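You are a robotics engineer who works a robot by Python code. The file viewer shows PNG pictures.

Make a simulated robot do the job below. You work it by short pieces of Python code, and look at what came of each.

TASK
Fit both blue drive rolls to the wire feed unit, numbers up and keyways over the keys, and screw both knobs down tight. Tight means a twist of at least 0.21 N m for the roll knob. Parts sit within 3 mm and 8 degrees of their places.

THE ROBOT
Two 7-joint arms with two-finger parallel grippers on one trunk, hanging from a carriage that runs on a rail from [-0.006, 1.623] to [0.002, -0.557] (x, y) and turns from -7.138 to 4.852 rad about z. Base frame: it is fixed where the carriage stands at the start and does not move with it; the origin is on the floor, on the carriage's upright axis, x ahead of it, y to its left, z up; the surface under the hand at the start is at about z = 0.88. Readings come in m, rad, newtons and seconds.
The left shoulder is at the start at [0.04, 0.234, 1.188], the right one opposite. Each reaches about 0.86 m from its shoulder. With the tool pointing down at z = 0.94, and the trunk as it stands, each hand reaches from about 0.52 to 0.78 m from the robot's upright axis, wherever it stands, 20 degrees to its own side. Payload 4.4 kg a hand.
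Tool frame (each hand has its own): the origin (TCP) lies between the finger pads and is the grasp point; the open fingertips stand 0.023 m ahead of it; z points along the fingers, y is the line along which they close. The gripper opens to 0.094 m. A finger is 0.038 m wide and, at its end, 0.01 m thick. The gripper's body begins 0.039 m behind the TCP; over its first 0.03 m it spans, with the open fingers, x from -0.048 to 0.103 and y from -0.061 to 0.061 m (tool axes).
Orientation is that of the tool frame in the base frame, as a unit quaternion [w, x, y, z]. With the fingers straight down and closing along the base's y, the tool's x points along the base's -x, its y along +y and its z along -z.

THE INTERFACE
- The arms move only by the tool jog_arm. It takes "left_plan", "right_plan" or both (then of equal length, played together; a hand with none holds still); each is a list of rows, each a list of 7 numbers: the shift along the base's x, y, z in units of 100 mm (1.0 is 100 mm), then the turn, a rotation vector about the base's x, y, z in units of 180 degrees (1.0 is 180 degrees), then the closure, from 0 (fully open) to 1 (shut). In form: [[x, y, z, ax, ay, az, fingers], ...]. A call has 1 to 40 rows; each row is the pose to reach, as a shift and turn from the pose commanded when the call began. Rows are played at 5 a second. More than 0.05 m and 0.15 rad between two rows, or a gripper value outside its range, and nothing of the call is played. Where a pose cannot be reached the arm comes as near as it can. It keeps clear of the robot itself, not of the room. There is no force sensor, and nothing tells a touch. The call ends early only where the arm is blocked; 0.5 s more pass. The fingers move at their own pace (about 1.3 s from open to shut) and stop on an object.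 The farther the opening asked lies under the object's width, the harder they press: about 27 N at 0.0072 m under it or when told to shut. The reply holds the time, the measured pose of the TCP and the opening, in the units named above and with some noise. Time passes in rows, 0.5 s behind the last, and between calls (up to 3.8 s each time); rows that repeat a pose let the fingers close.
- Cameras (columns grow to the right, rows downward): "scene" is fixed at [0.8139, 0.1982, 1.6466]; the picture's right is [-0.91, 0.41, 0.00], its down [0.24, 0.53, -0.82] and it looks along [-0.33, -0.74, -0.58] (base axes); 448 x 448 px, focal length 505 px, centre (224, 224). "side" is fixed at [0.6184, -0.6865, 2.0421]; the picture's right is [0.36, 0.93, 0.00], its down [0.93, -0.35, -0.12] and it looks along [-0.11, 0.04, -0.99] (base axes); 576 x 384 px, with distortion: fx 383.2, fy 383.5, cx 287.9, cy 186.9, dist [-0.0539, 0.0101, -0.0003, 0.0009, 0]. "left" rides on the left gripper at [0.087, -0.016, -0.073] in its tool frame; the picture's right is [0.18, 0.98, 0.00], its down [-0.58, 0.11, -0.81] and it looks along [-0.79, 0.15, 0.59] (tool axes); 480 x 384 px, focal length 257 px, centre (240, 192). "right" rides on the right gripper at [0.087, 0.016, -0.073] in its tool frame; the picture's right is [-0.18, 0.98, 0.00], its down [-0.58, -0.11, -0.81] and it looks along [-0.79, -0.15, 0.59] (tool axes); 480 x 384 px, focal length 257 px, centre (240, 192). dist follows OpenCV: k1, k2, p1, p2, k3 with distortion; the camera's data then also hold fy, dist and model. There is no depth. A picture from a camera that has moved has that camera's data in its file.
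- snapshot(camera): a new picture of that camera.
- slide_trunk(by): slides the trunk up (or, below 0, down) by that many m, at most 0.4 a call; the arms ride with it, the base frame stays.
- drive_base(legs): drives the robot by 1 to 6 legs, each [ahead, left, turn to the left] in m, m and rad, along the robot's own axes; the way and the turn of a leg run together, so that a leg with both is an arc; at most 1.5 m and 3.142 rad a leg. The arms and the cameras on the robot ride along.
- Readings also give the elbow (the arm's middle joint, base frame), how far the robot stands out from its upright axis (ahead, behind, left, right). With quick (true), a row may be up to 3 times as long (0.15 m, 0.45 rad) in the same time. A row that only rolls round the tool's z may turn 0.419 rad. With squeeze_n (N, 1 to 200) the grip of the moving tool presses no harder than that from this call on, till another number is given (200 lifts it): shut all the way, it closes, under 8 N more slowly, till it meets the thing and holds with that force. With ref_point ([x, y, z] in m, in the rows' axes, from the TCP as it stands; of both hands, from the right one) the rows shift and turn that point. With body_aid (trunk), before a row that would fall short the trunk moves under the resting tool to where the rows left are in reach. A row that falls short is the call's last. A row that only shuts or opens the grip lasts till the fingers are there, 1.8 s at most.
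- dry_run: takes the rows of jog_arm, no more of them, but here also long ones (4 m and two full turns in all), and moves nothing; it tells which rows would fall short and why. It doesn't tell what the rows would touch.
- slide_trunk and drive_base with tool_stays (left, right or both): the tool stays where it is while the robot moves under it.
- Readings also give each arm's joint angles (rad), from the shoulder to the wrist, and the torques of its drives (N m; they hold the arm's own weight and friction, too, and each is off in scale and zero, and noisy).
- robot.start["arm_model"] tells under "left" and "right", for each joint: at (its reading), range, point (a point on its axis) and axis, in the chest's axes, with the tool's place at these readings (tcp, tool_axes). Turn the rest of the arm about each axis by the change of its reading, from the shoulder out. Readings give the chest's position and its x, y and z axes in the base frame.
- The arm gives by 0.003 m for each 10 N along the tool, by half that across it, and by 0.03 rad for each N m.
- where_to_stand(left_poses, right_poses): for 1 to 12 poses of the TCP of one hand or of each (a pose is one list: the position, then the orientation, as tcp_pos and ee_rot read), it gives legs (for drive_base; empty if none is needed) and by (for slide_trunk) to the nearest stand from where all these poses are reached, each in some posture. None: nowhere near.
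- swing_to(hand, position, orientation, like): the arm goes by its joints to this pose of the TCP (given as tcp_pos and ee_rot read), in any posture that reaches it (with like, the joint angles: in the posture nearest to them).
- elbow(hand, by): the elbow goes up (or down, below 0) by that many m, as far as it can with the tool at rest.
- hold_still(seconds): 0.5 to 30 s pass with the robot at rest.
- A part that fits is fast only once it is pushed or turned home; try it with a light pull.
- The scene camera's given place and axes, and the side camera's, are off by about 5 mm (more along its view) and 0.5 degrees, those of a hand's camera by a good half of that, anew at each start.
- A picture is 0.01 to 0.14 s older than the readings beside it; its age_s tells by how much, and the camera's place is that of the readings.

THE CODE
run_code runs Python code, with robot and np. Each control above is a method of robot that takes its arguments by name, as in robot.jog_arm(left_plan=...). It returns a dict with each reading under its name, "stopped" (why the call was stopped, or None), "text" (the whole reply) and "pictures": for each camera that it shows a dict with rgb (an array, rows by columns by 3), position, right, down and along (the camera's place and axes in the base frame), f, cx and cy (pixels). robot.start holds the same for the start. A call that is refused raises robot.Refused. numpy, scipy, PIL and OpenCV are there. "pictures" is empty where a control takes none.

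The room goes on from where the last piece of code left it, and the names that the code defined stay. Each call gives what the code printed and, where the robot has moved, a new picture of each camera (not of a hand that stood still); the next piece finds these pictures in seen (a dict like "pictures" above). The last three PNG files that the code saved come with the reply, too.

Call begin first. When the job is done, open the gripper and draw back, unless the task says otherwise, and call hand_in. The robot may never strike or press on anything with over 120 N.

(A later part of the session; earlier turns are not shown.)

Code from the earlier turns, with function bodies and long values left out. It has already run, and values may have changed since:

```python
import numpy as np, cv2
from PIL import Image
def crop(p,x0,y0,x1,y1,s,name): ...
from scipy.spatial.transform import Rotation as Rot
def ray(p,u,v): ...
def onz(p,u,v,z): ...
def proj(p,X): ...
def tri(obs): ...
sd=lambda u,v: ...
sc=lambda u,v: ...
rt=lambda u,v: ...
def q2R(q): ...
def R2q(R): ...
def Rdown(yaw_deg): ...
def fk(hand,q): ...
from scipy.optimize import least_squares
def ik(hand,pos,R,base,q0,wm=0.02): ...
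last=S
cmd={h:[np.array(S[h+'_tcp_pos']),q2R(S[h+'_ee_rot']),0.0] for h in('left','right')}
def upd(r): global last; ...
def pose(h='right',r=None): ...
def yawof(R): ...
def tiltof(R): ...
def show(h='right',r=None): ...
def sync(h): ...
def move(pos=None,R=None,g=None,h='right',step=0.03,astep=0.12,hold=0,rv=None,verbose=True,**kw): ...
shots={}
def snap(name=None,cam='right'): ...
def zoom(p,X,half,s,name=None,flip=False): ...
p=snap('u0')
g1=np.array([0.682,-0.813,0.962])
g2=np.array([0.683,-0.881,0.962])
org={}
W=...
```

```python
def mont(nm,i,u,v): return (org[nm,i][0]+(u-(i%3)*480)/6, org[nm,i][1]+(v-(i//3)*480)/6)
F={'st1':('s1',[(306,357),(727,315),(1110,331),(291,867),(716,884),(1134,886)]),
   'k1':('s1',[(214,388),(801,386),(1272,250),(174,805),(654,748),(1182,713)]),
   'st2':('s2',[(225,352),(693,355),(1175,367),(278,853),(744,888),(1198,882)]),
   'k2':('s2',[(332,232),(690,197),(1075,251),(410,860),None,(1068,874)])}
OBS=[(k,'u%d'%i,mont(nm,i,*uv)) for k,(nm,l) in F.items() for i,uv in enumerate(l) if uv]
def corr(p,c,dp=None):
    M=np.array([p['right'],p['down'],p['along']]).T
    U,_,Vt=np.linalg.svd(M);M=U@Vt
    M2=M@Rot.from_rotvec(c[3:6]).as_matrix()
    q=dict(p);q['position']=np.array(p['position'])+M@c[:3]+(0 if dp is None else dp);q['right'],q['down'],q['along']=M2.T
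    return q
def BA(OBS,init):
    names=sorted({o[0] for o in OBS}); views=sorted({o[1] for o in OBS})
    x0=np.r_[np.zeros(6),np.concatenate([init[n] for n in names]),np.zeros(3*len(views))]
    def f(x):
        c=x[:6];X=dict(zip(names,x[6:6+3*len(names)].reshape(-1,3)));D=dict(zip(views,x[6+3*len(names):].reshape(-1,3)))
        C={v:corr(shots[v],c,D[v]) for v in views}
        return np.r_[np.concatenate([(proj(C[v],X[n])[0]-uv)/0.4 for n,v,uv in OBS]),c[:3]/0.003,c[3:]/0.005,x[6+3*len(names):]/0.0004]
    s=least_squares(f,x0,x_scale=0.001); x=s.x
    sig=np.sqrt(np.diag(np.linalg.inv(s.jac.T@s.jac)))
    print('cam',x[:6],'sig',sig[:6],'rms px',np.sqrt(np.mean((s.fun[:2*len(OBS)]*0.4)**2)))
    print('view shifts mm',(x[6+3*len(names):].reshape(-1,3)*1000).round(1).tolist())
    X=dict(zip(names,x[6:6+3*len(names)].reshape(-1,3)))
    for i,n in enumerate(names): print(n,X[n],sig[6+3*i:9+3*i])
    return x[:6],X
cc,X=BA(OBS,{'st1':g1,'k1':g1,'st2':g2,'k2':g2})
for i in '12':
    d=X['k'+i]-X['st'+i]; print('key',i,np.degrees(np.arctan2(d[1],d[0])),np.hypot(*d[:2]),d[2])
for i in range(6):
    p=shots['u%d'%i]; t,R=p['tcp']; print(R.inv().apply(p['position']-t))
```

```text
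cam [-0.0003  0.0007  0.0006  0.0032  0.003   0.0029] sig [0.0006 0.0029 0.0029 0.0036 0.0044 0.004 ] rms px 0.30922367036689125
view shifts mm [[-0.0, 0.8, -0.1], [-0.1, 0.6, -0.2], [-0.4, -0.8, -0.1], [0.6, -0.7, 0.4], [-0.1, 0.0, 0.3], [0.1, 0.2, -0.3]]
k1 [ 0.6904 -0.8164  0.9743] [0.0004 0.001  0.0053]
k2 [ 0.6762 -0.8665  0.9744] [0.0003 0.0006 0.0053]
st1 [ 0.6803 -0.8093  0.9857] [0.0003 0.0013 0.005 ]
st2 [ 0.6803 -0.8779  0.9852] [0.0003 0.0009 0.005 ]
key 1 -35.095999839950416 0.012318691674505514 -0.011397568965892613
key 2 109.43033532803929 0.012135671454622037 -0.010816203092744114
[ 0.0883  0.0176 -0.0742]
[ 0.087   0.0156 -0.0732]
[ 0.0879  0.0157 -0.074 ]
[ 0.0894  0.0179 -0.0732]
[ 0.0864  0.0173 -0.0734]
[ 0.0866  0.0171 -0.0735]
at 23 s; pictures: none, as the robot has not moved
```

```python
for i in range(6):
    r=robot.snapshot(camera='right'); p=r['pictures']['right']
    print(r.get('clock'),r.get('right_tcp_pos'),r.get('right_ee_rot'),p['position'],p['along'],r.get('right_joint angles'))
print(r['text'])
for i in range(4):
    r=upd(robot.hold_still(seconds=0.5)); print(r['clock'],r['right_tcp_pos'],r['right_ee_rot'],r['right_joint angles'],r['right_joint torques'],r['chest position'])
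```

```text
None None None [ 0.771  -0.8652  1.1085] [-0.7943  0.1449 -0.59  ] None
None None None [ 0.771  -0.8652  1.1085] [-0.7943  0.1449 -0.59  ] None
None None None [ 0.771  -0.8652  1.1085] [-0.7943  0.1449 -0.59  ] None
None None None [ 0.771  -0.8652  1.1085] [-0.7943  0.1449 -0.59  ] None
None None None [ 0.771  -0.8652  1.1085] [-0.7943  0.1449 -0.59  ] None
None None None [ 0.771  -0.8652  1.1085] [-0.7943  0.1449 -0.59  ] None
taken
23.5 [0.6843, -0.8482, 1.0352] [0.001, 1.0, 0.0, -0.001] [1.504, 0.84, -1.393, 1.187, 1.48, -1.676, -2.658] [29.96, 0.11, 8.78, 1.43, 0.07, -0.06, 0.06] [0.0018, -0.5298, 1.1794]
24.0 [0.6843, -0.8482, 1.0352] [0.001, 1.0, 0.0, -0.001] [1.504, 0.84, -1.393, 1.187, 1.48, -1.676, -2.658] [29.58, 0.42, 8.8, 1.41, 0.07, -0.07, 0.04] [0.0018, -0.5298, 1.1794]
24.5 [0.6843, -0.8482, 1.0352] [0.001, 1.0, 0.0, -0.001] [1.504, 0.84, -1.393, 1.187, 1.48, -1.676, -2.658] [29.58, 0.64, 8.81, 1.23, 0.03, -0.09, 0.04] [0.0018, -0.5298, 1.1794]
25.0 [0.6843, -0.8482, 1.0352] [0.001, 1.0, 0.0, -0.001] [1.504, 0.84, -1.393, 1.187, 1.48, -1.676, -2.658] [29.47, 0.52, 8.78, 1.22, 0.06, -0.07, 0.02] [0.0018, -0.5298, 1.1794]
at 25 s; pictures: scene, side
```

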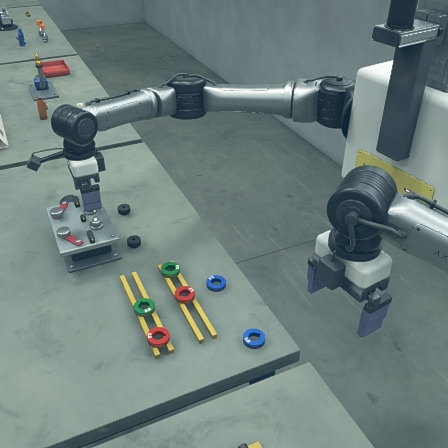

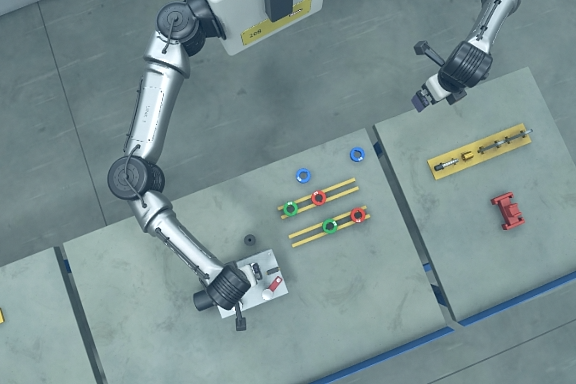

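```python
def yawmove(pos,yw,**kw):
    # yw: unwrapped yaw in degrees, tracked in cyaw
    global cyaw
    r=move(pos,rv=[0,0,np.radians(yw-cyaw)],**kw); cyaw=yw; return r
cyaw=180
V=[([0.66,-0.845,1.035],180),([0.75,-0.845,1.08],180),([0.68,-0.92,1.05],90),([0.60,-0.845,1.035],0),([0.66,-0.845,1.11],0),([0.69,-0.86,1.02],0)]
for i,(pos,yw) in enumerate(V):
    yawmove(pos,yw,astep=0.14,hold=3); snap('u%d'%(6+i))
    p=shots['u%d'%(6+i)]; t,R=p['tcp']; print(R.inv().apply(p['position']-t))
def montage(views,X,half,s,fn,nm,cols=3):
    n=len(views);w=2*half*s
    W=Image.new('RGB',(w*cols,w*((n+cols-1)//cols)))
    for i,v in enumerate(views):
        im,x0,y0=zoom(corr(shots[v],cc),X,half,s); org[nm,i]=(x0,y0); W.paste(im,((i%cols)*w,(i//cols)*w))
    W.save(fn)
vs=['u%d'%i for i in range(6,12)]
montage(vs,X['st1']-[0,0,0.012],40,6,'a.png','t1');montage(vs,X['st2']-[0,0,0.012],40,6,'b.png','t2')
```

```text
t 26.0 right [ 0.6599 -0.8449  1.0359] yaw 180.00 tilt [-0.002 -0.002] w 0.094 | err [-0.0001  0.0001  0.0009] rot [-0.002  0.002 -0.   ] stop None
   q [1.491, 0.901, -1.381, 1.325, 1.491, -1.684, -2.581] tau [28.56, 0.7, 9.56, 0.89, 0.11, -0.1, 0.01]
[ 0.0863  0.0149 -0.0736]
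t 27.6 right [ 0.7499 -0.8436  1.0814] yaw 180.00 tilt [-0.002 -0.002] w 0.094 | err [-0.0001  0.0014  0.0014] rot [-0.002  0.002 -0.   ] stop None
   q [1.609, 0.576, -1.379, 0.658, 1.421, -1.728, -2.923] tau [33.45, -0.18, 5.69, 2.11, 0.02, -0.04, 0.07]
[ 0.0862  0.0161 -0.0734]
t 30.7 right [ 0.68   -0.9192  1.0499] yaw 89.84 tilt [ 0.0014 -0.0014] w 0.094 | err [ 0.      0.0008 -0.0001] rot [-0.0014 -0.0014 -0.0028] stop None
   q [1.461, 0.916, -1.286, 1.122, 1.422, -1.717, -1.237] tau [28.87, 0.79, 8.25, 1.51, 0.1, -0.15, 0.0]
[ 0.0869  0.0169 -0.0736]
t 33.8 right [ 0.5987 -0.8453  1.0337] yaw -0.11 tilt [ 0.002 -0.004] w 0.094 | err [-0.0013 -0.0003 -0.0013] rot [-0.004 -0.002 -0.002] stop None
   q [1.339, 1.03, -1.211, 1.614, 1.454, -1.737, 0.7] tau [24.21, 2.87, 9.86, 1.25, 0.17, -0.1, -0.01]
[ 0.0885  0.0178 -0.0753]
t 35.4 right [ 0.658  -0.8452  1.1102] yaw -0.00 tilt [-0.002 -0.002] w 0.094 | err [-0.002  -0.0002  0.0002] rot [-0.002  0.002 -0.   ] stop None
   q [1.478, 0.871, -1.178, 1.312, 1.424, -1.868, 0.555] tau [28.04, 0.55, 8.82, 2.04, 0.05, -0.04, 0.05]
[ 0.0877  0.0184 -0.0727]
t 36.9 right [ 0.6892 -0.8588  1.0179] yaw -0.00 tilt [-0.002 -0.002] w 0.094 | err [-0.0008  0.0012 -0.0021] rot [-0.002  0.002 -0.   ] stop None
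   q [1.353, 0.817, -1.197, 1.147, 1.344, -1.703, 0.433] tau [30.04, 2.61, 8.48, 2.47, 0.08, -0.07, 0.1]
[ 0.0882  0.0181 -0.0736]
at 37 s; pictures: scene, right, side, a.png, b.png
```

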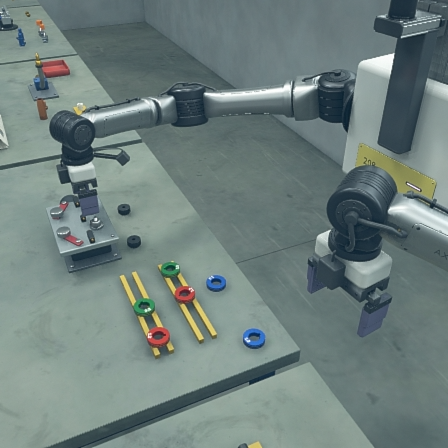

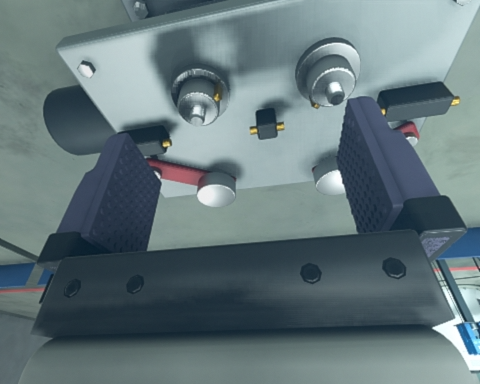

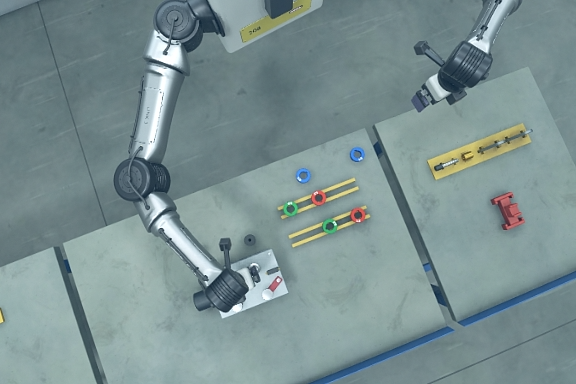

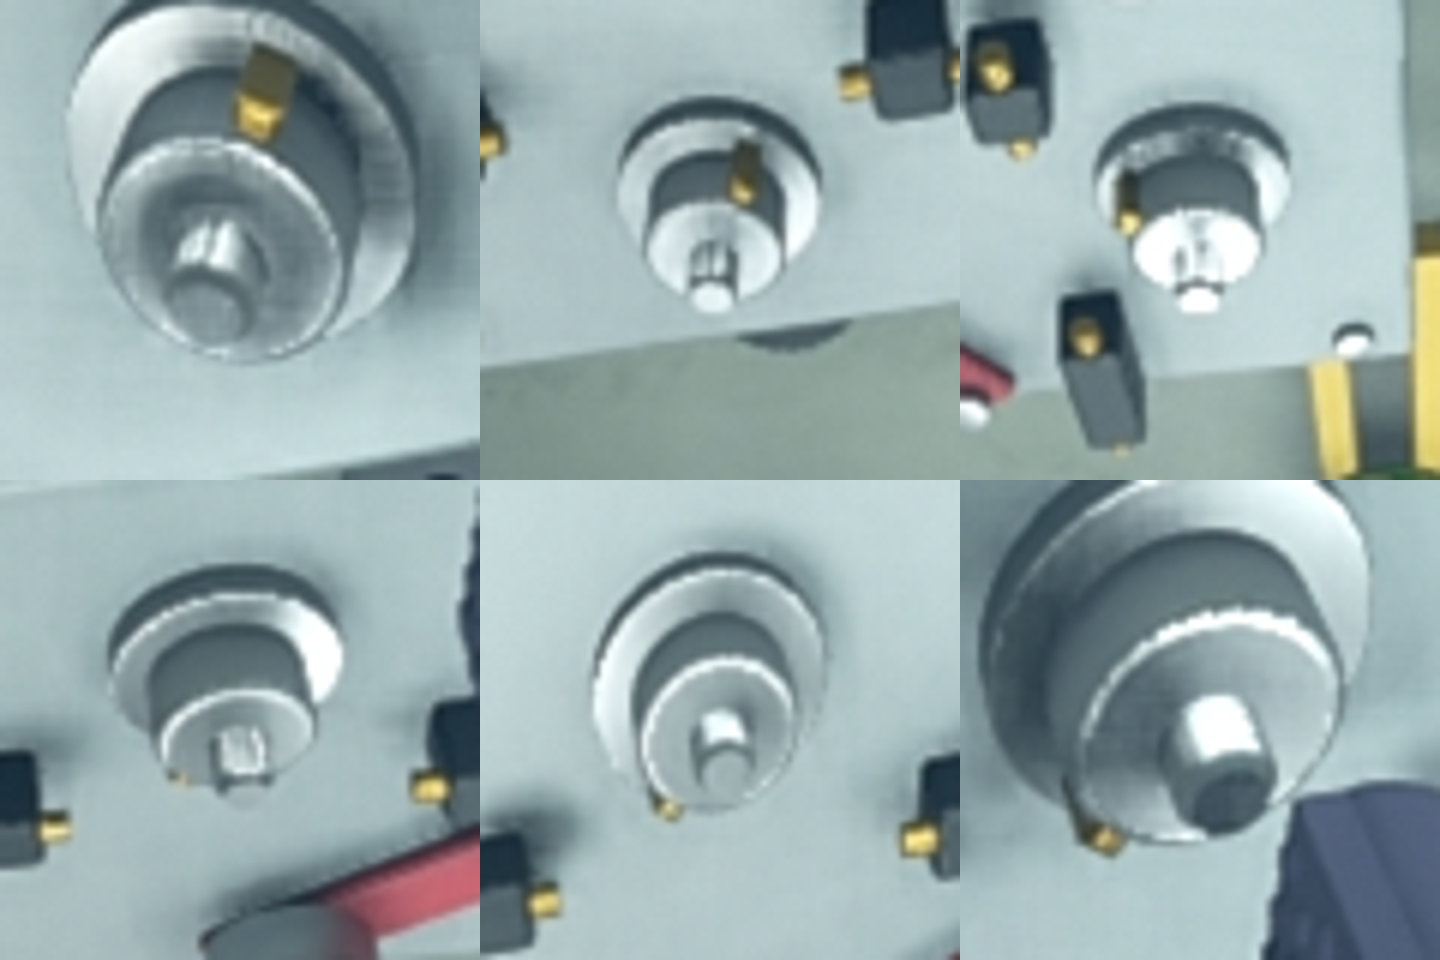

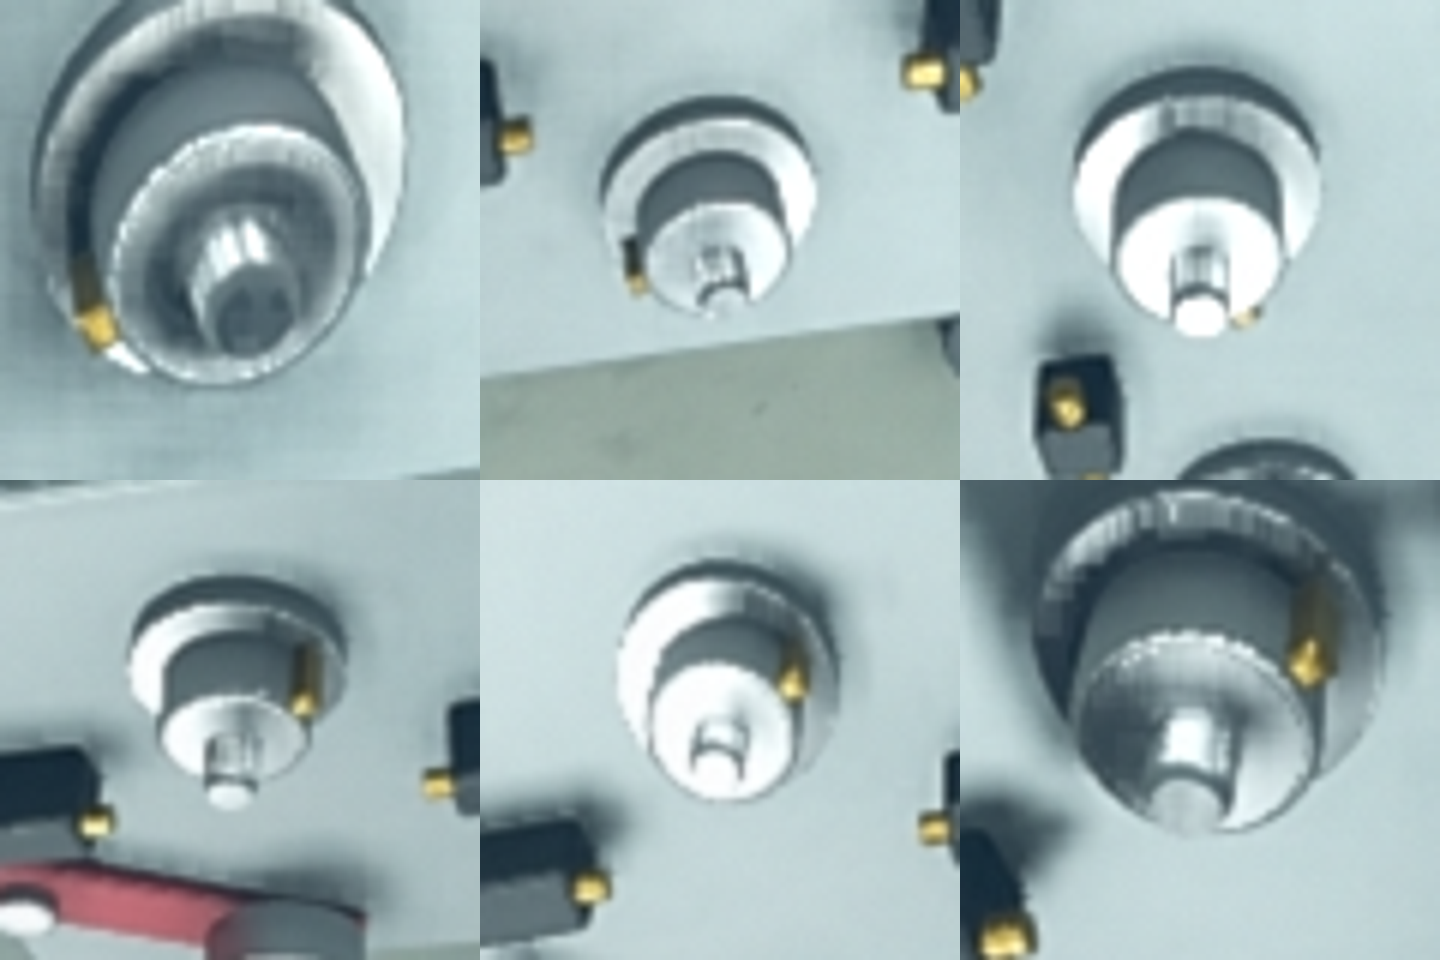

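```python
F2={'st1':('t1',[(205,314),(712,298),(1198,299),(244,794),(724,769),(1229,799)]),
   'k1':('t1',[(258,120),(743,190),(1128,220),None,(668,810),(1103,840)]),
   'st2':('t2',[(251,319),(725,301),(1199,317),(231,796),(716,770),(1187,807)]),
   'k2':('t2',[(98,329),(638,282),None,(304,705),(792,686),(1308,665)])}
OBS+=[(k,'u%d'%(i+6),mont(nm,i,*uv)) for k,(nm,l) in F2.items() for i,uv in enumerate(l) if uv]
cc,X=BA(OBS,X)
for i in '12':
    d=X['k'+i]-X['st'+i]; print('key',i,np.degrees(np.arctan2(d[1],d[0])),np.hypot(*d[:2]),d[2])
from PIL import ImageDraw
def circ(c,r,n=72,R=None):
    a=np.linspace(0,2*np.pi,n+1); P=np.c_[r*np.cos(a),r*np.sin(a),0*a]
    return np.array(c)+(P if R is None else R.apply(P))
def overlay(p,Xc,half,s,curves,cols=('red','lime','yellow','cyan','magenta','orange')):
    im,x0,y0=zoom(p,Xc,half,s); d=ImageDraw.Draw(im)
    for i,c in enumerate(curves):
        uv=(proj(p,c)-[x0,y0])*s
        if len(uv)==1: d.ellipse([uv[0,0]-2,uv[0,1]-2,uv[0,0]+2,uv[0,1]+2],outline=cols[i%len(cols)])
        else: d.line([tuple(x) for x in uv],fill=cols[i%len(cols)],width=1)
    return im
def grid(ims,fn,cols=3):
    w,h=ims[0].size;W=Image.new('RGB',(w*cols,h*((len(ims)+cols-1)//cols)))
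    for i,im in enumerate(ims): W.paste(im,((i%cols)*w,(i//cols)*h))
    W.save(fn)
def shaftcurves(st):
    return [circ(st,0.003),circ(st-[0,0,0.0095],0.011),circ(st-[0,0,0.0215],0.011),circ(st-[0,0,0.0215],0.017),circ(st-[0,0,0.0265],0.017)]
grid([overlay(corr(shots[v],cc),X['st1']-[0,0,0.015],40,6,shaftcurves(X['st1'])) for v in ('u0','u3','u4','u5','u9','u10')],'a.png')
```

```text
cam [-0.0008  0.0012  0.0013  0.0041  0.0083  0.0021] sig [0.0004 0.0024 0.0018 0.0024 0.0026 0.0029] rms px 0.2892093853380653
view shifts mm [[0.1, 0.6, -0.0], [-0.3, 0.5, -0.1], [-0.4, -0.0, -0.1], [0.2, 0.1, 0.1], [-0.7, -0.7, -0.1], [0.9, -0.6, 0.4], [0.0, 0.4, 0.3], [0.0, 0.5, -0.2], [0.3, -0.7, -0.3], [-0.1, -0.5, -0.0], [0.1, 0.0, 0.3], [-0.1, 0.4, -0.3]]
k1 [ 0.6902 -0.8165  0.9756] [0.0002 0.0002 0.0031]
k2 [ 0.6763 -0.8662  0.9755] [0.0002 0.0002 0.0031]
st1 [ 0.6802 -0.8095  0.9866] [0.0002 0.0003 0.0031]
st2 [ 0.6805 -0.8775  0.9864] [0.0002 0.0002 0.0031]
key 1 -34.940453680769075 0.012213686792462713 -0.011084682713027427
key 2 110.0882997939504 0.011983420190774018 -0.010896255948510736
at 37 s; pictures: a.png
```

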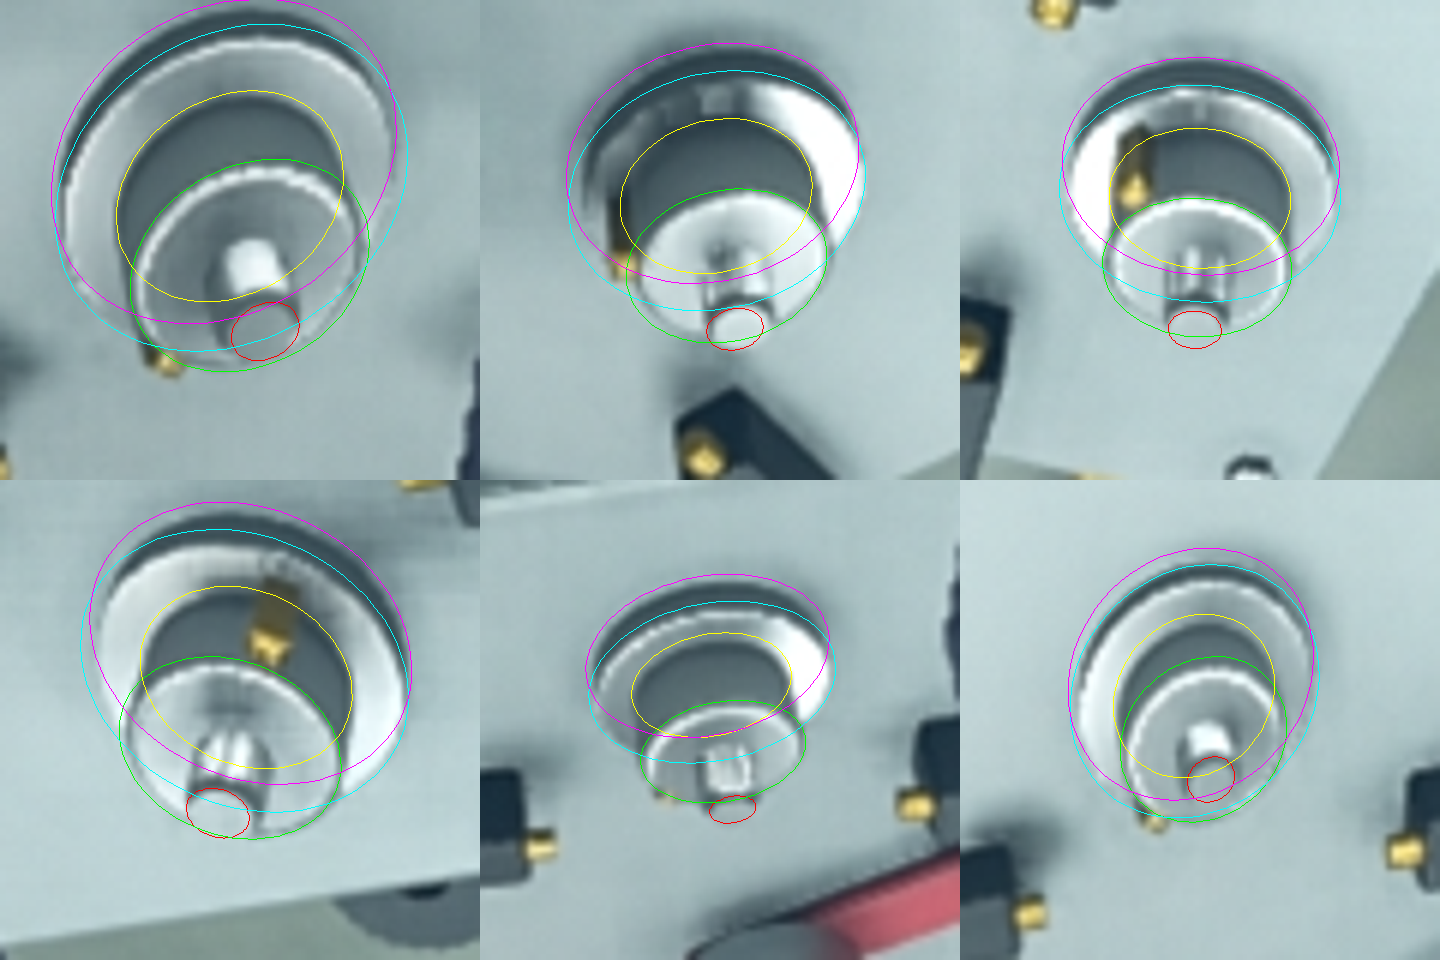

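```python
def camtool(names):
    ps=[];Rs=[]
    for n in names:
        p=corr(shots[n],cc);t,R=p['tcp']
        ps.append(R.inv().apply(p['position']-t)); Rs.append((R.inv()*Rot.from_matrix(np.array([p['right'],p['down'],p['along']]).T)).as_quat())
    return np.mean(ps,0),Rot.from_quat(Rs).mean()
ct,cR=camtool(['u%d'%i for i in range(12)]); print(ct,cR.as_matrix().T)
def toolcam(p):
    q=dict(p);q['position']=ct;q['right'],q['down'],q['along']=cR.as_matrix().T;return q
p=toolcam(shots['u9'])
def fing(w,sg): return np.array([[0.019,sg*w/2,-0.02],[0.019,sg*w/2,0.023],[-0.019,sg*w/2,0.023],[-0.019,sg*w/2,-0.02]])
def fing2(w,sg): return np.array([[0.019,sg*w/2,0.023],[0.019,sg*(w/2+0.01),0.023],[0.019,sg*(w/2+0.01),0.0]])
grid([overlay(p,np.array([0,sg*0.047,0.015]),70,5,[fing(0.094,sg),fing2(0.094,sg)]) for sg in(-1,1)],'a.png',2)
yawmove([0.62,-0.70,1.06],0,verbose=False)
yawmove([0.475,-0.584,1.0],0,verbose=False)
yawmove([0.475,-0.584,0.95],0,hold=3); snap('b0')
print(onz(corr(shots['b0'],cc),240,100,0.89))
```

```text
[ 0.0859  0.0159 -0.0738] [[-0.1781  0.984  -0.0066]
 [-0.5843 -0.1112 -0.8039]
 [-0.7917 -0.1393  0.5948]]
t 41.5 right [ 0.4742 -0.5839  0.951 ] yaw -0.00 tilt [-0.002 -0.002] w 0.094 | err [-0.0008  0.0001  0.001 ] rot [-0.002  0.002 -0.   ] stop None
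   q [1.215, 0.621, -1.367, 1.967, 1.302, -1.676, 1.449] tau [25.78, 0.36, 9.32, 2.76, 0.11, -0.07, 0.01]
[ 0.4755 -0.5844  0.89  ]
at 42 s; pictures: scene, right, side, a.png
```

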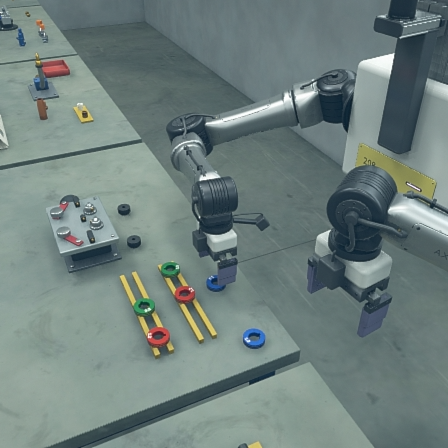

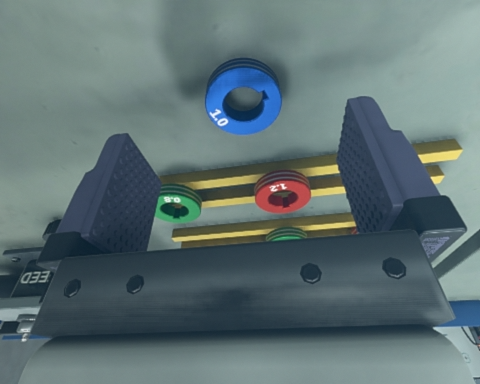

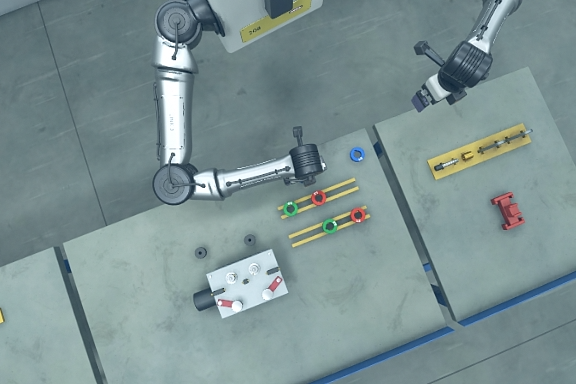

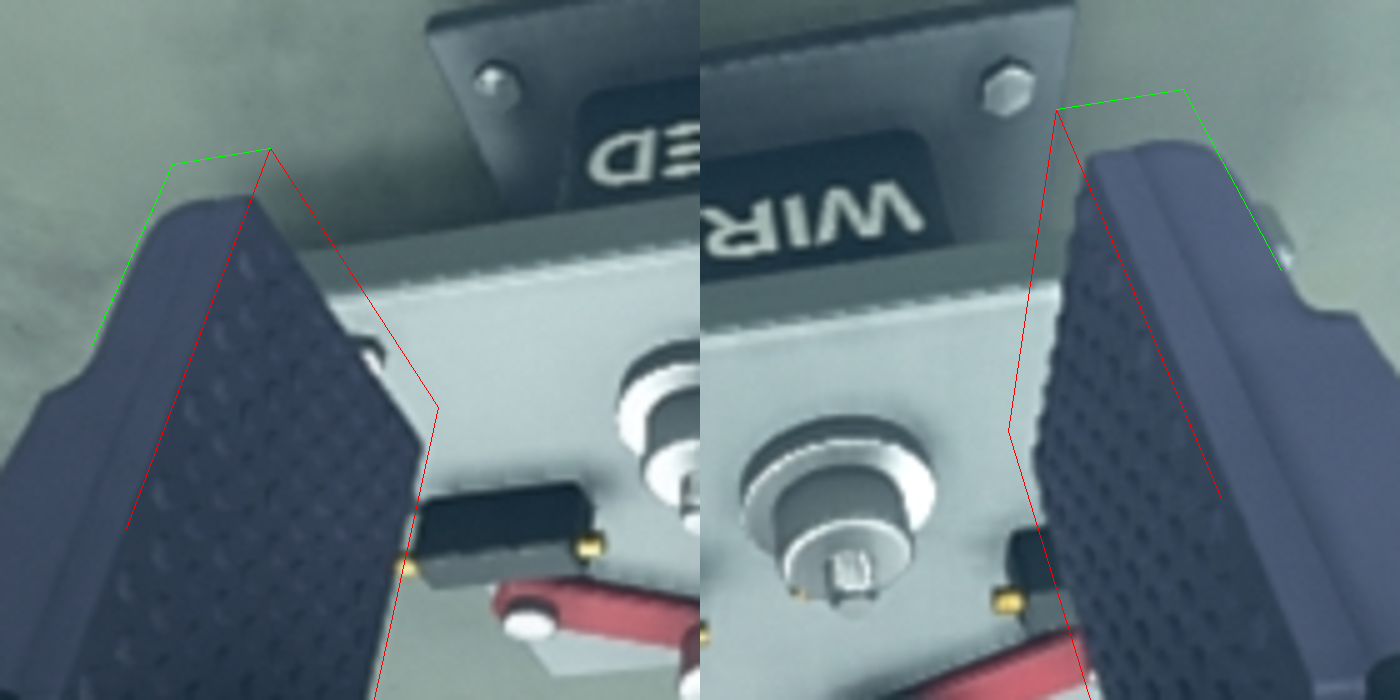

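```python
yawmove([0.475,-0.584,0.95],90,astep=0.14,hold=3,verbose=False); snap('b1')
yawmove([0.475,-0.584,0.95],170,astep=0.14,hold=3,verbose=False); snap('b2')
yawmove([0.475,-0.584,0.96],90,astep=0.14,hold=0,verbose=False)
# tilt about base x (tool y at yaw 90)
move(rv=[-0.35,0,0],hold=3); snap('b3')
move(rv=[0.35+0.25,0,0],pos=[0.475,-0.62,0.96],hold=3); snap('b4')
move(rv=[-0.25,0,0],pos=[0.475,-0.584,0.96],verbose=False)
yawmove([0.475,-0.584,0.95],-45,astep=0.14,hold=3); snap('b5')
gb=np.array([0.4755,-0.5844,0.888])
montage(['b%d'%i for i in range(6)],gb,48,5,'a.png','b')
```

```text
t 51.1 right [ 0.4747 -0.5827  0.9595] yaw 89.64 tilt [ 0.0004 -0.3441] w 0.094 | err [-0.0003  0.0013 -0.0005] rot [-0.0012 -0.0024 -0.0053] stop None
   q [1.459, 0.48, -1.67, 1.873, 1.422, -1.808, -0.016] tau [26.89, 0.07, 9.44, 1.07, 0.06, -0.35, -0.03]
t 52.9 right [ 0.4733 -0.6199  0.9599] yaw 89.94 tilt [0.003  0.2497] w 0.094 | err [-0.0017  0.0001 -0.0001] rot [ 0.0024 -0.0026 -0.0018] stop None
   q [1.295, 0.836, -1.461, 2.061, 1.414, -1.326, -0.215] tau [24.25, 1.11, 9.46, 1.99, 0.15, 0.04, 0.06]
t 58.0 right [ 0.4744 -0.584   0.9497] yaw -45.18 tilt [-0.0015 -0.0037] w 0.094 | err [-0.0006  0.     -0.0003] rot [-0.0037  0.0015 -0.0031] stop None
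   q [1.251, 0.623, -1.415, 1.965, 1.321, -1.641, 2.246] tau [26.61, 0.77, 9.32, 2.55, 0.1, -0.03, 0.01]
at 58 s; pictures: scene, right, side, a.png
```

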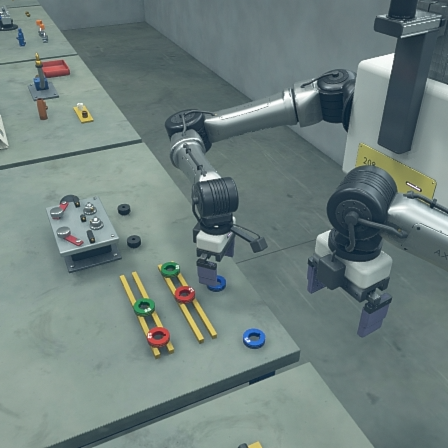

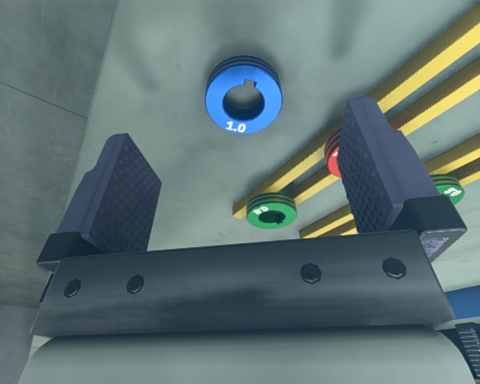

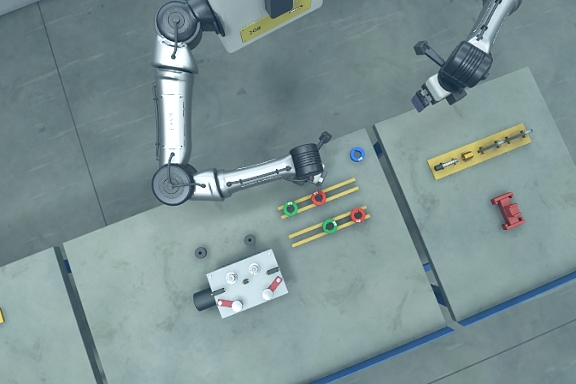

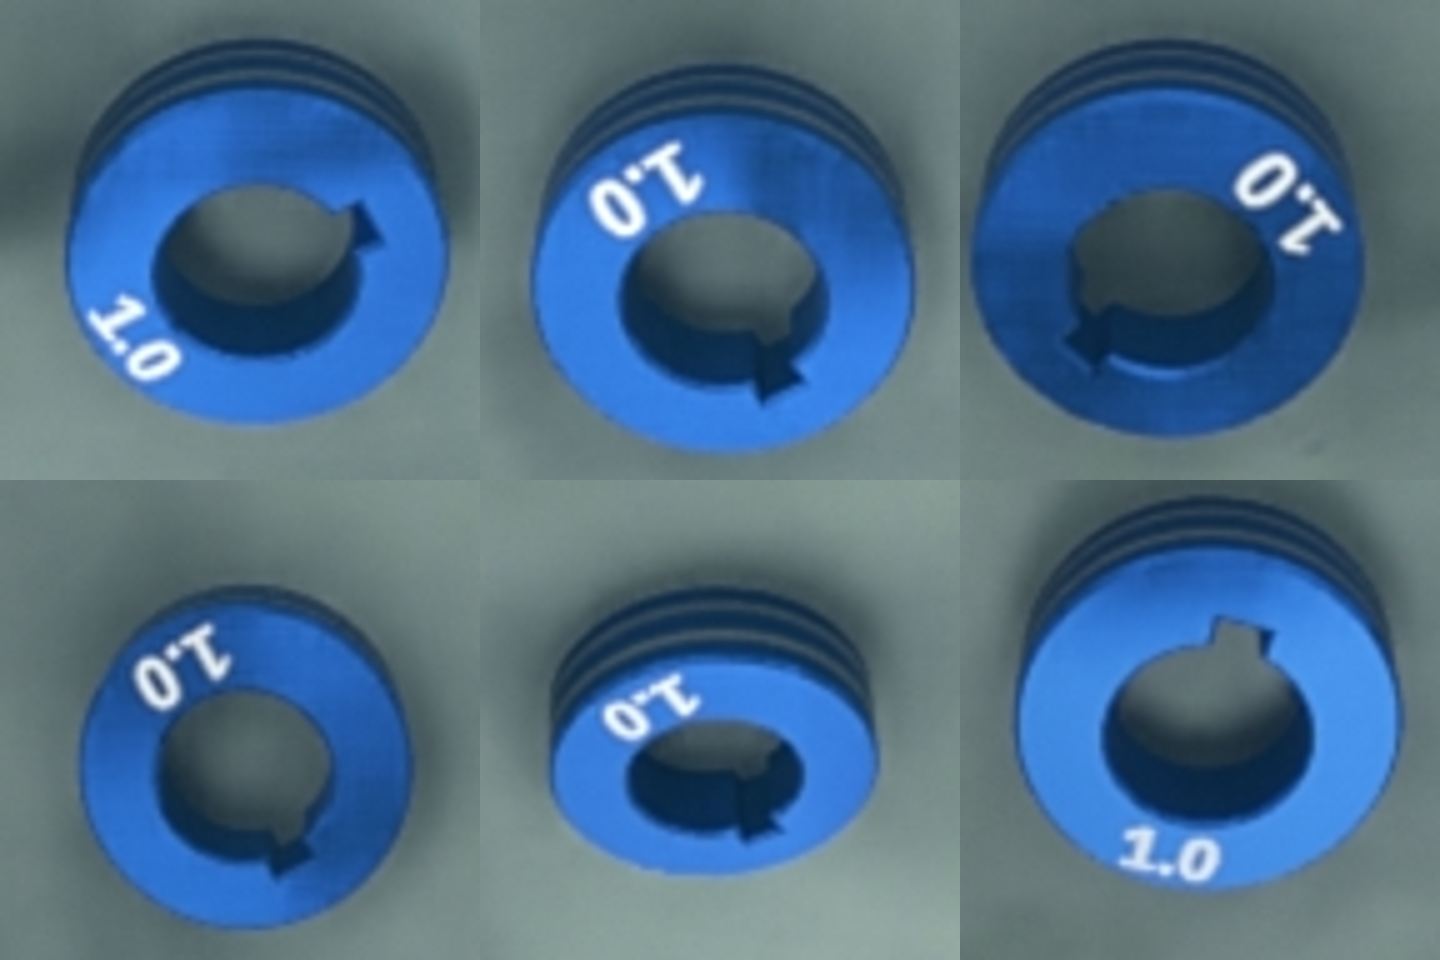

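```python
def mont5(nm,i,u,v): return (org[nm,i][0]+(u-(i%3)*480)/5, org[nm,i][1]+(v-(i//3)*480)/5)
KB={'ka':[(360,200),(807,381),(1098,379),(316,856),(784,830),(1216,615)],'kb':[(385,246),(761,408),(1063,344),(277,881),(745,844),(1275,628)]}
OBS2=OBS+[(k,'b%d'%i,mont5('b',i,*uv)) for k,l in KB.items() for i,uv in enumerate(l)]
X['ka']=gb;X['kb']=gb
cc,X=BA(OBS2,X)
ct,cR=camtool(['u%d'%i for i in range(12)]+['b%d'%i for i in range(6)]); print(ct,cR.as_matrix().T)
from scipy.ndimage import map_coordinates, gaussian_filter
def samp(img,uv): return map_coordinates(img,[uv[...,1]-0.5,uv[...,0]-0.5],order=1,mode='nearest')
def edges(p,img,pts,nrm,sign,rng=3.0,minstr=8):
    # pts Nx3, nrm Nx3 outward; sign -1: img falls outward
    a=proj(p,pts);b=proj(p,pts+nrm*1e-4);
    t=np.gradient(a,axis=0);n=np.c_[t[:,1],-t[:,0]];n/=np.linalg.norm(n,axis=1)[:,None];n*=np.sign(((b-a)*n).sum(1))[:,None]
    s=np.arange(-rng,rng+0.01,0.1);L=a[:,None]+s[None,:,None]*n[:,None]
    g=sign*(samp(img,L+0.5*n[:,None])-samp(img,L-0.5*n[:,None]))
    k=g.argmax(1);ok=(g.max(1)>minstr)&(k>0)&(k<len(s)-1)
    w=np.clip(g-0.6*g.max(1)[:,None],0,None)*(abs(s[None]-s[k][:,None])<1.2); off=(w*s).sum(1)/(w.sum(1)+1e-9)
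    return (a+off[:,None]*n),ok
def blue(p):
    im=p['rgb'].astype(float); return im[...,2]-0.5*(im[...,0]+im[...,1])*0.6
def fitcircle(P):
    f=lambda x:np.hypot(P[:,0]-x[0],P[:,1]-x[1])-x[2]
    s=least_squares(f,[*P[:,:2].mean(0),0.02],loss='soft_l1',f_scale=0.0002,x_scale=0.001); return s.x,np.median(abs(f(s.x)))
def ringfit(p,c,r,sign,img=None,rng=3.0,amask=None,minstr=8):
    img=blue(p) if img is None else img
    for it in range(3):
        P=circ(c,r,120);uv,ok=edges(p,img,P,(P-c)/r,sign,rng if it==0 else 2.0,minstr)
        if amask is not None: ok&=amask(np.linspace(0,360,121))
        Q=np.array([onz(p,*x,c[2]) for x in uv[ok]]); x,e=fitcircle(Q); c=np.array([x[0],x[1],c[2]]); r=x[2]
    return c,r,e
zt=(X['ka'][2]+X['kb'][2])/2
for i in range(6):
    p=corr(shots['b%d'%i],cc)
    c,r,e=ringfit(p,np.array([0.475,-0.584,zt]),0.0215,-1,rng=5)
    c2,r2,e2=ringfit(p,c,0.012,1)
    km=np.mean([onz(p,*mont5('b',i,*KB[k][i]),zt) for k in KB],0)-c
    print(i,c,round(r,4),round(e,5),c2,round(r2,4),round(e2,5),'key',np.degrees(np.arctan2(km[1],km[0])).round(1),np.hypot(*km[:2]).round(4))
print('keyway w',np.linalg.norm(X['ka']-X['kb']))
p=toolcam(shots['u9'])
for sg,pts in((-1,[(252,196),(423,443)]),(1,[(1092-700,156),(1035-700,465)])):
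    pass
grid([overlay(p,np.array([0,sg*0.047,0.015]),70,5,[fing(0.094,sg),fing2(0.094,sg)]) for sg in(-1,1)],'a.png',2)
grid([overlay(corr(shots['b%d'%i],cc),c,48,5,[circ(c,r),circ(c,r2),circ(c-[0,0,0.012],r),circ(c-[0,0,0.012],0.0114)]) for i in range(6)],'b.png')
```

```text
cam [-0.0005 -0.0034  0.0046  0.0054  0.0077  0.0027] sig [0.0004 0.0011 0.001  0.0024 0.0026 0.0029] rms px 0.28573725176078274
view shifts mm [[-0.0, 0.6, -0.0], [-0.0, 0.0, -0.0], [0.2, -0.1, -0.2], [0.1, -0.3, -0.1], [-1.1, 0.0, -0.1], [0.8, -0.2, 0.4], [0.0, 0.4, -0.1], [-0.5, 0.5, -0.1], [-0.3, -0.2, -0.0], [0.1, -0.1, 0.0], [-0.8, -0.5, -0.0], [1.0, -0.8, 0.4], [0.2, 0.4, 0.4], [0.1, 0.7, -0.2], [0.2, -0.5, -0.4], [-0.1, -0.3, 0.0], [0.2, -0.0, 0.3], [-0.2, 0.3, -0.3]]
k1 [ 0.6902 -0.8165  0.9695] [0.0002 0.0002 0.0013]
k2 [ 0.6763 -0.8663  0.9695] [0.0002 0.0002 0.0013]
ka [ 0.4676 -0.5689  0.8904] [0.0002 0.0003 0.0013]
kb [ 0.4736 -0.5666  0.8905] [0.0002 0.0003 0.0013]
st1 [ 0.6802 -0.8095  0.9806] [0.0002 0.0003 0.0013]
st2 [ 0.6804 -0.8775  0.9804] [0.0002 0.0002 0.0013]
[ 0.0859  0.016  -0.0682] [[-0.1791  0.9838 -0.0063]
 [-0.5854 -0.1117 -0.803 ]
 [-0.7907 -0.1402  0.5959]]
0 [ 0.4751 -0.5822  0.8905] 0.0218 0.00024 [ 0.475  -0.5821  0.8905] 0.0117 0.0002 key 107.8 0.0146
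1 [ 0.4753 -0.5817  0.8905] 0.0218 0.00017 [ 0.4753 -0.5816  0.8905] 0.0118 0.00016 key 108.4 0.0148
2 [ 0.4765 -0.5811  0.8905] 0.0218 0.00023 [ 0.4764 -0.5812  0.8905] 0.0115 9e-05 key 114.7 0.015
3 [ 0.4756 -0.581   0.8905] 0.0217 0.0001 [ 0.4756 -0.581   0.8905] 0.0119 0.00017 key 110.1 0.0147
4 [ 0.4769 -0.5813  0.8905] 0.0217 0.00017 [ 0.4767 -0.5813  0.8905] 0.0117 0.00018 key 109.7 0.0145
5 [ 0.4746 -0.5812  0.8905] 0.0214 0.00018 [ 0.4745 -0.5811  0.8905] 0.0117 0.00012 key 110.0 0.0147
keyway w 0.0064133189088421225
at 58 s; pictures: a.png, b.png
```

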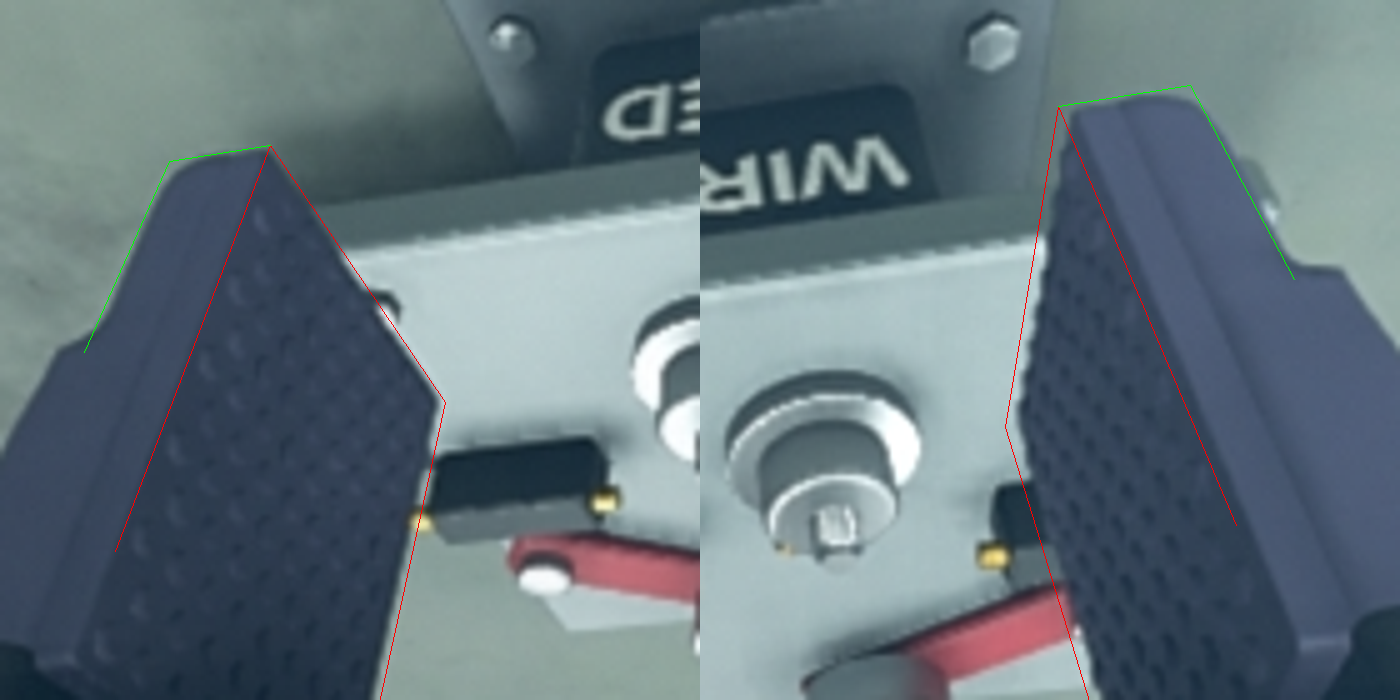

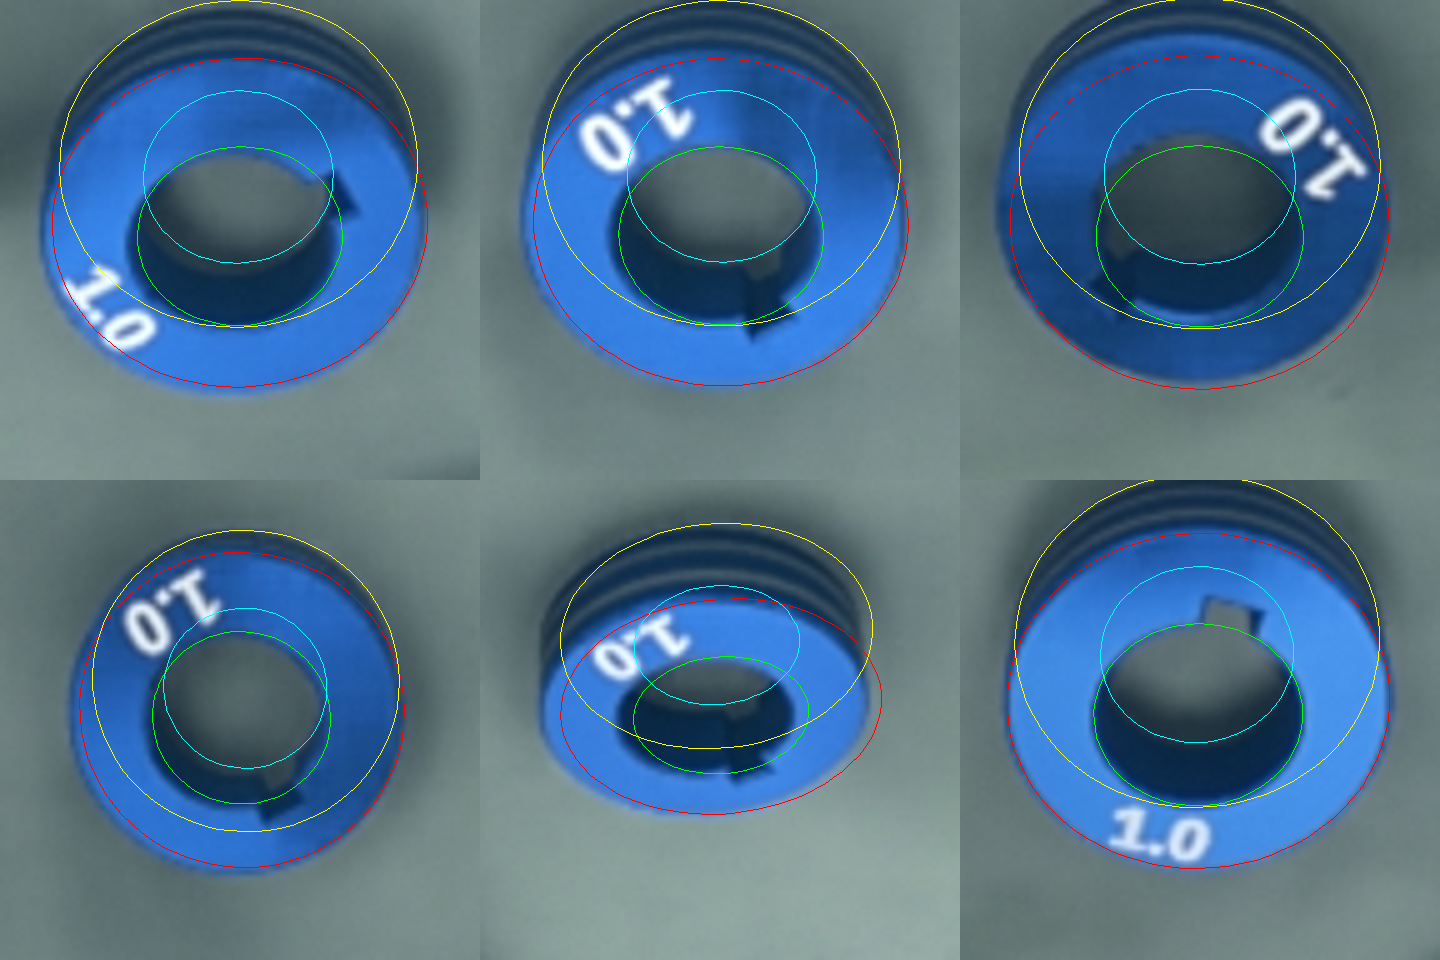

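```python
def gw(w): return float(np.clip(1-w/0.094,0,1))
def rect(p,c,half,z,mmpp=0.2):
    n=int(2*half*1000/mmpp); a=(np.arange(n)+0.5)*mmpp/1000-half
    # picture: right = +y, down = +x
    Xg,Yg=np.meshgrid(c[0]+a,c[1]+a,indexing='ij')
    uv=proj(p,np.c_[Xg.ravel(),Yg.ravel(),np.full(Xg.size,z)]).astype(np.float32)-0.5
    return Image.fromarray(cv2.remap(p['rgb'],uv[:,0].reshape(n,n),uv[:,1].reshape(n,n),cv2.INTER_CUBIC))
SH={1:np.array([0.6802,-0.8095]),2:np.array([0.6804,-0.8775])}; KEY={1:-35.0,2:110.0}
ims=[]
for v in('u10','u7'):
    im=rect(corr(shots[v],cc),[0.70,-0.8435],0.085,0.969,0.25); d=ImageDraw.Draw(im)
    tp=lambda x,y:((y+0.8435+0.085)*4000,(x-0.70+0.085)*4000)
    for k in SH:
        x,y=SH[k]; d.line([tp(*q[:2]) for q in circ([x,y,0],0.022)],fill='blue')
        for sg in(-1,1): d.line([tp(x+sg*a,y+b) for a,b in((0.022,-0.019),(0.022,0.019),(0.039,0.019),(0.039,-0.019),(0.022,-0.019))],fill='red')
    ims.append(im)
grid(ims,'a.png',2)
print('red roll',onz(corr(shots['b0'],cc),283,192,0.9),'rail',onz(corr(shots['b0'],cc),240,166,0.8785))
yawmove([0.4755,-0.5815,0.95],90,astep=0.14,g=gw(0.058),hold=2,verbose=False)
yawmove([0.4755,-0.5815,0.925],90,hold=3); p=snap('b6')
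c,r,e=ringfit(corr(p,cc),np.array([0.4755,-0.5815,zt]),0.0217,-1,rng=5); print(c,r,e)
t,R=p['tcp']
def intool(p,Xw):
    q=corr(p,cc); Mw=np.array([q['right'],q['down'],q['along']]).T
    return ct+cR.apply(Mw.T@(np.array(Xw)-q['position']))
print('roll in tool',intool(p,c))
w=last['right_width']
overlay(toolcam(p),np.array([0,0,0.02]),110,4,[fing(w,1),fing(w,-1)]).save('b.png')
```

```text
red roll [ 0.5506 -0.5641  0.9   ] rail [ 0.5383 -0.5957  0.8785]
t 62.9 right [ 0.475  -0.5805  0.9252] yaw 90.00 tilt [0.0028 0.0028] w 0.0582 | err [-0.0005  0.001   0.0002] rot [ 0.0028 -0.0028 -0.    ] stop None
   q [1.353, 0.621, -1.602, 1.944, 1.346, -1.485, -0.091] tau [26.27, 1.0, 9.44, 2.49, 0.08, -0.14, 0.08]
[ 0.4772 -0.58    0.8905] 0.02224838031843778 0.00012618679339085337
roll in tool [ 0.0007 -0.0013  0.0351]
at 63 s; pictures: scene, right, side, a.png, b.png
```

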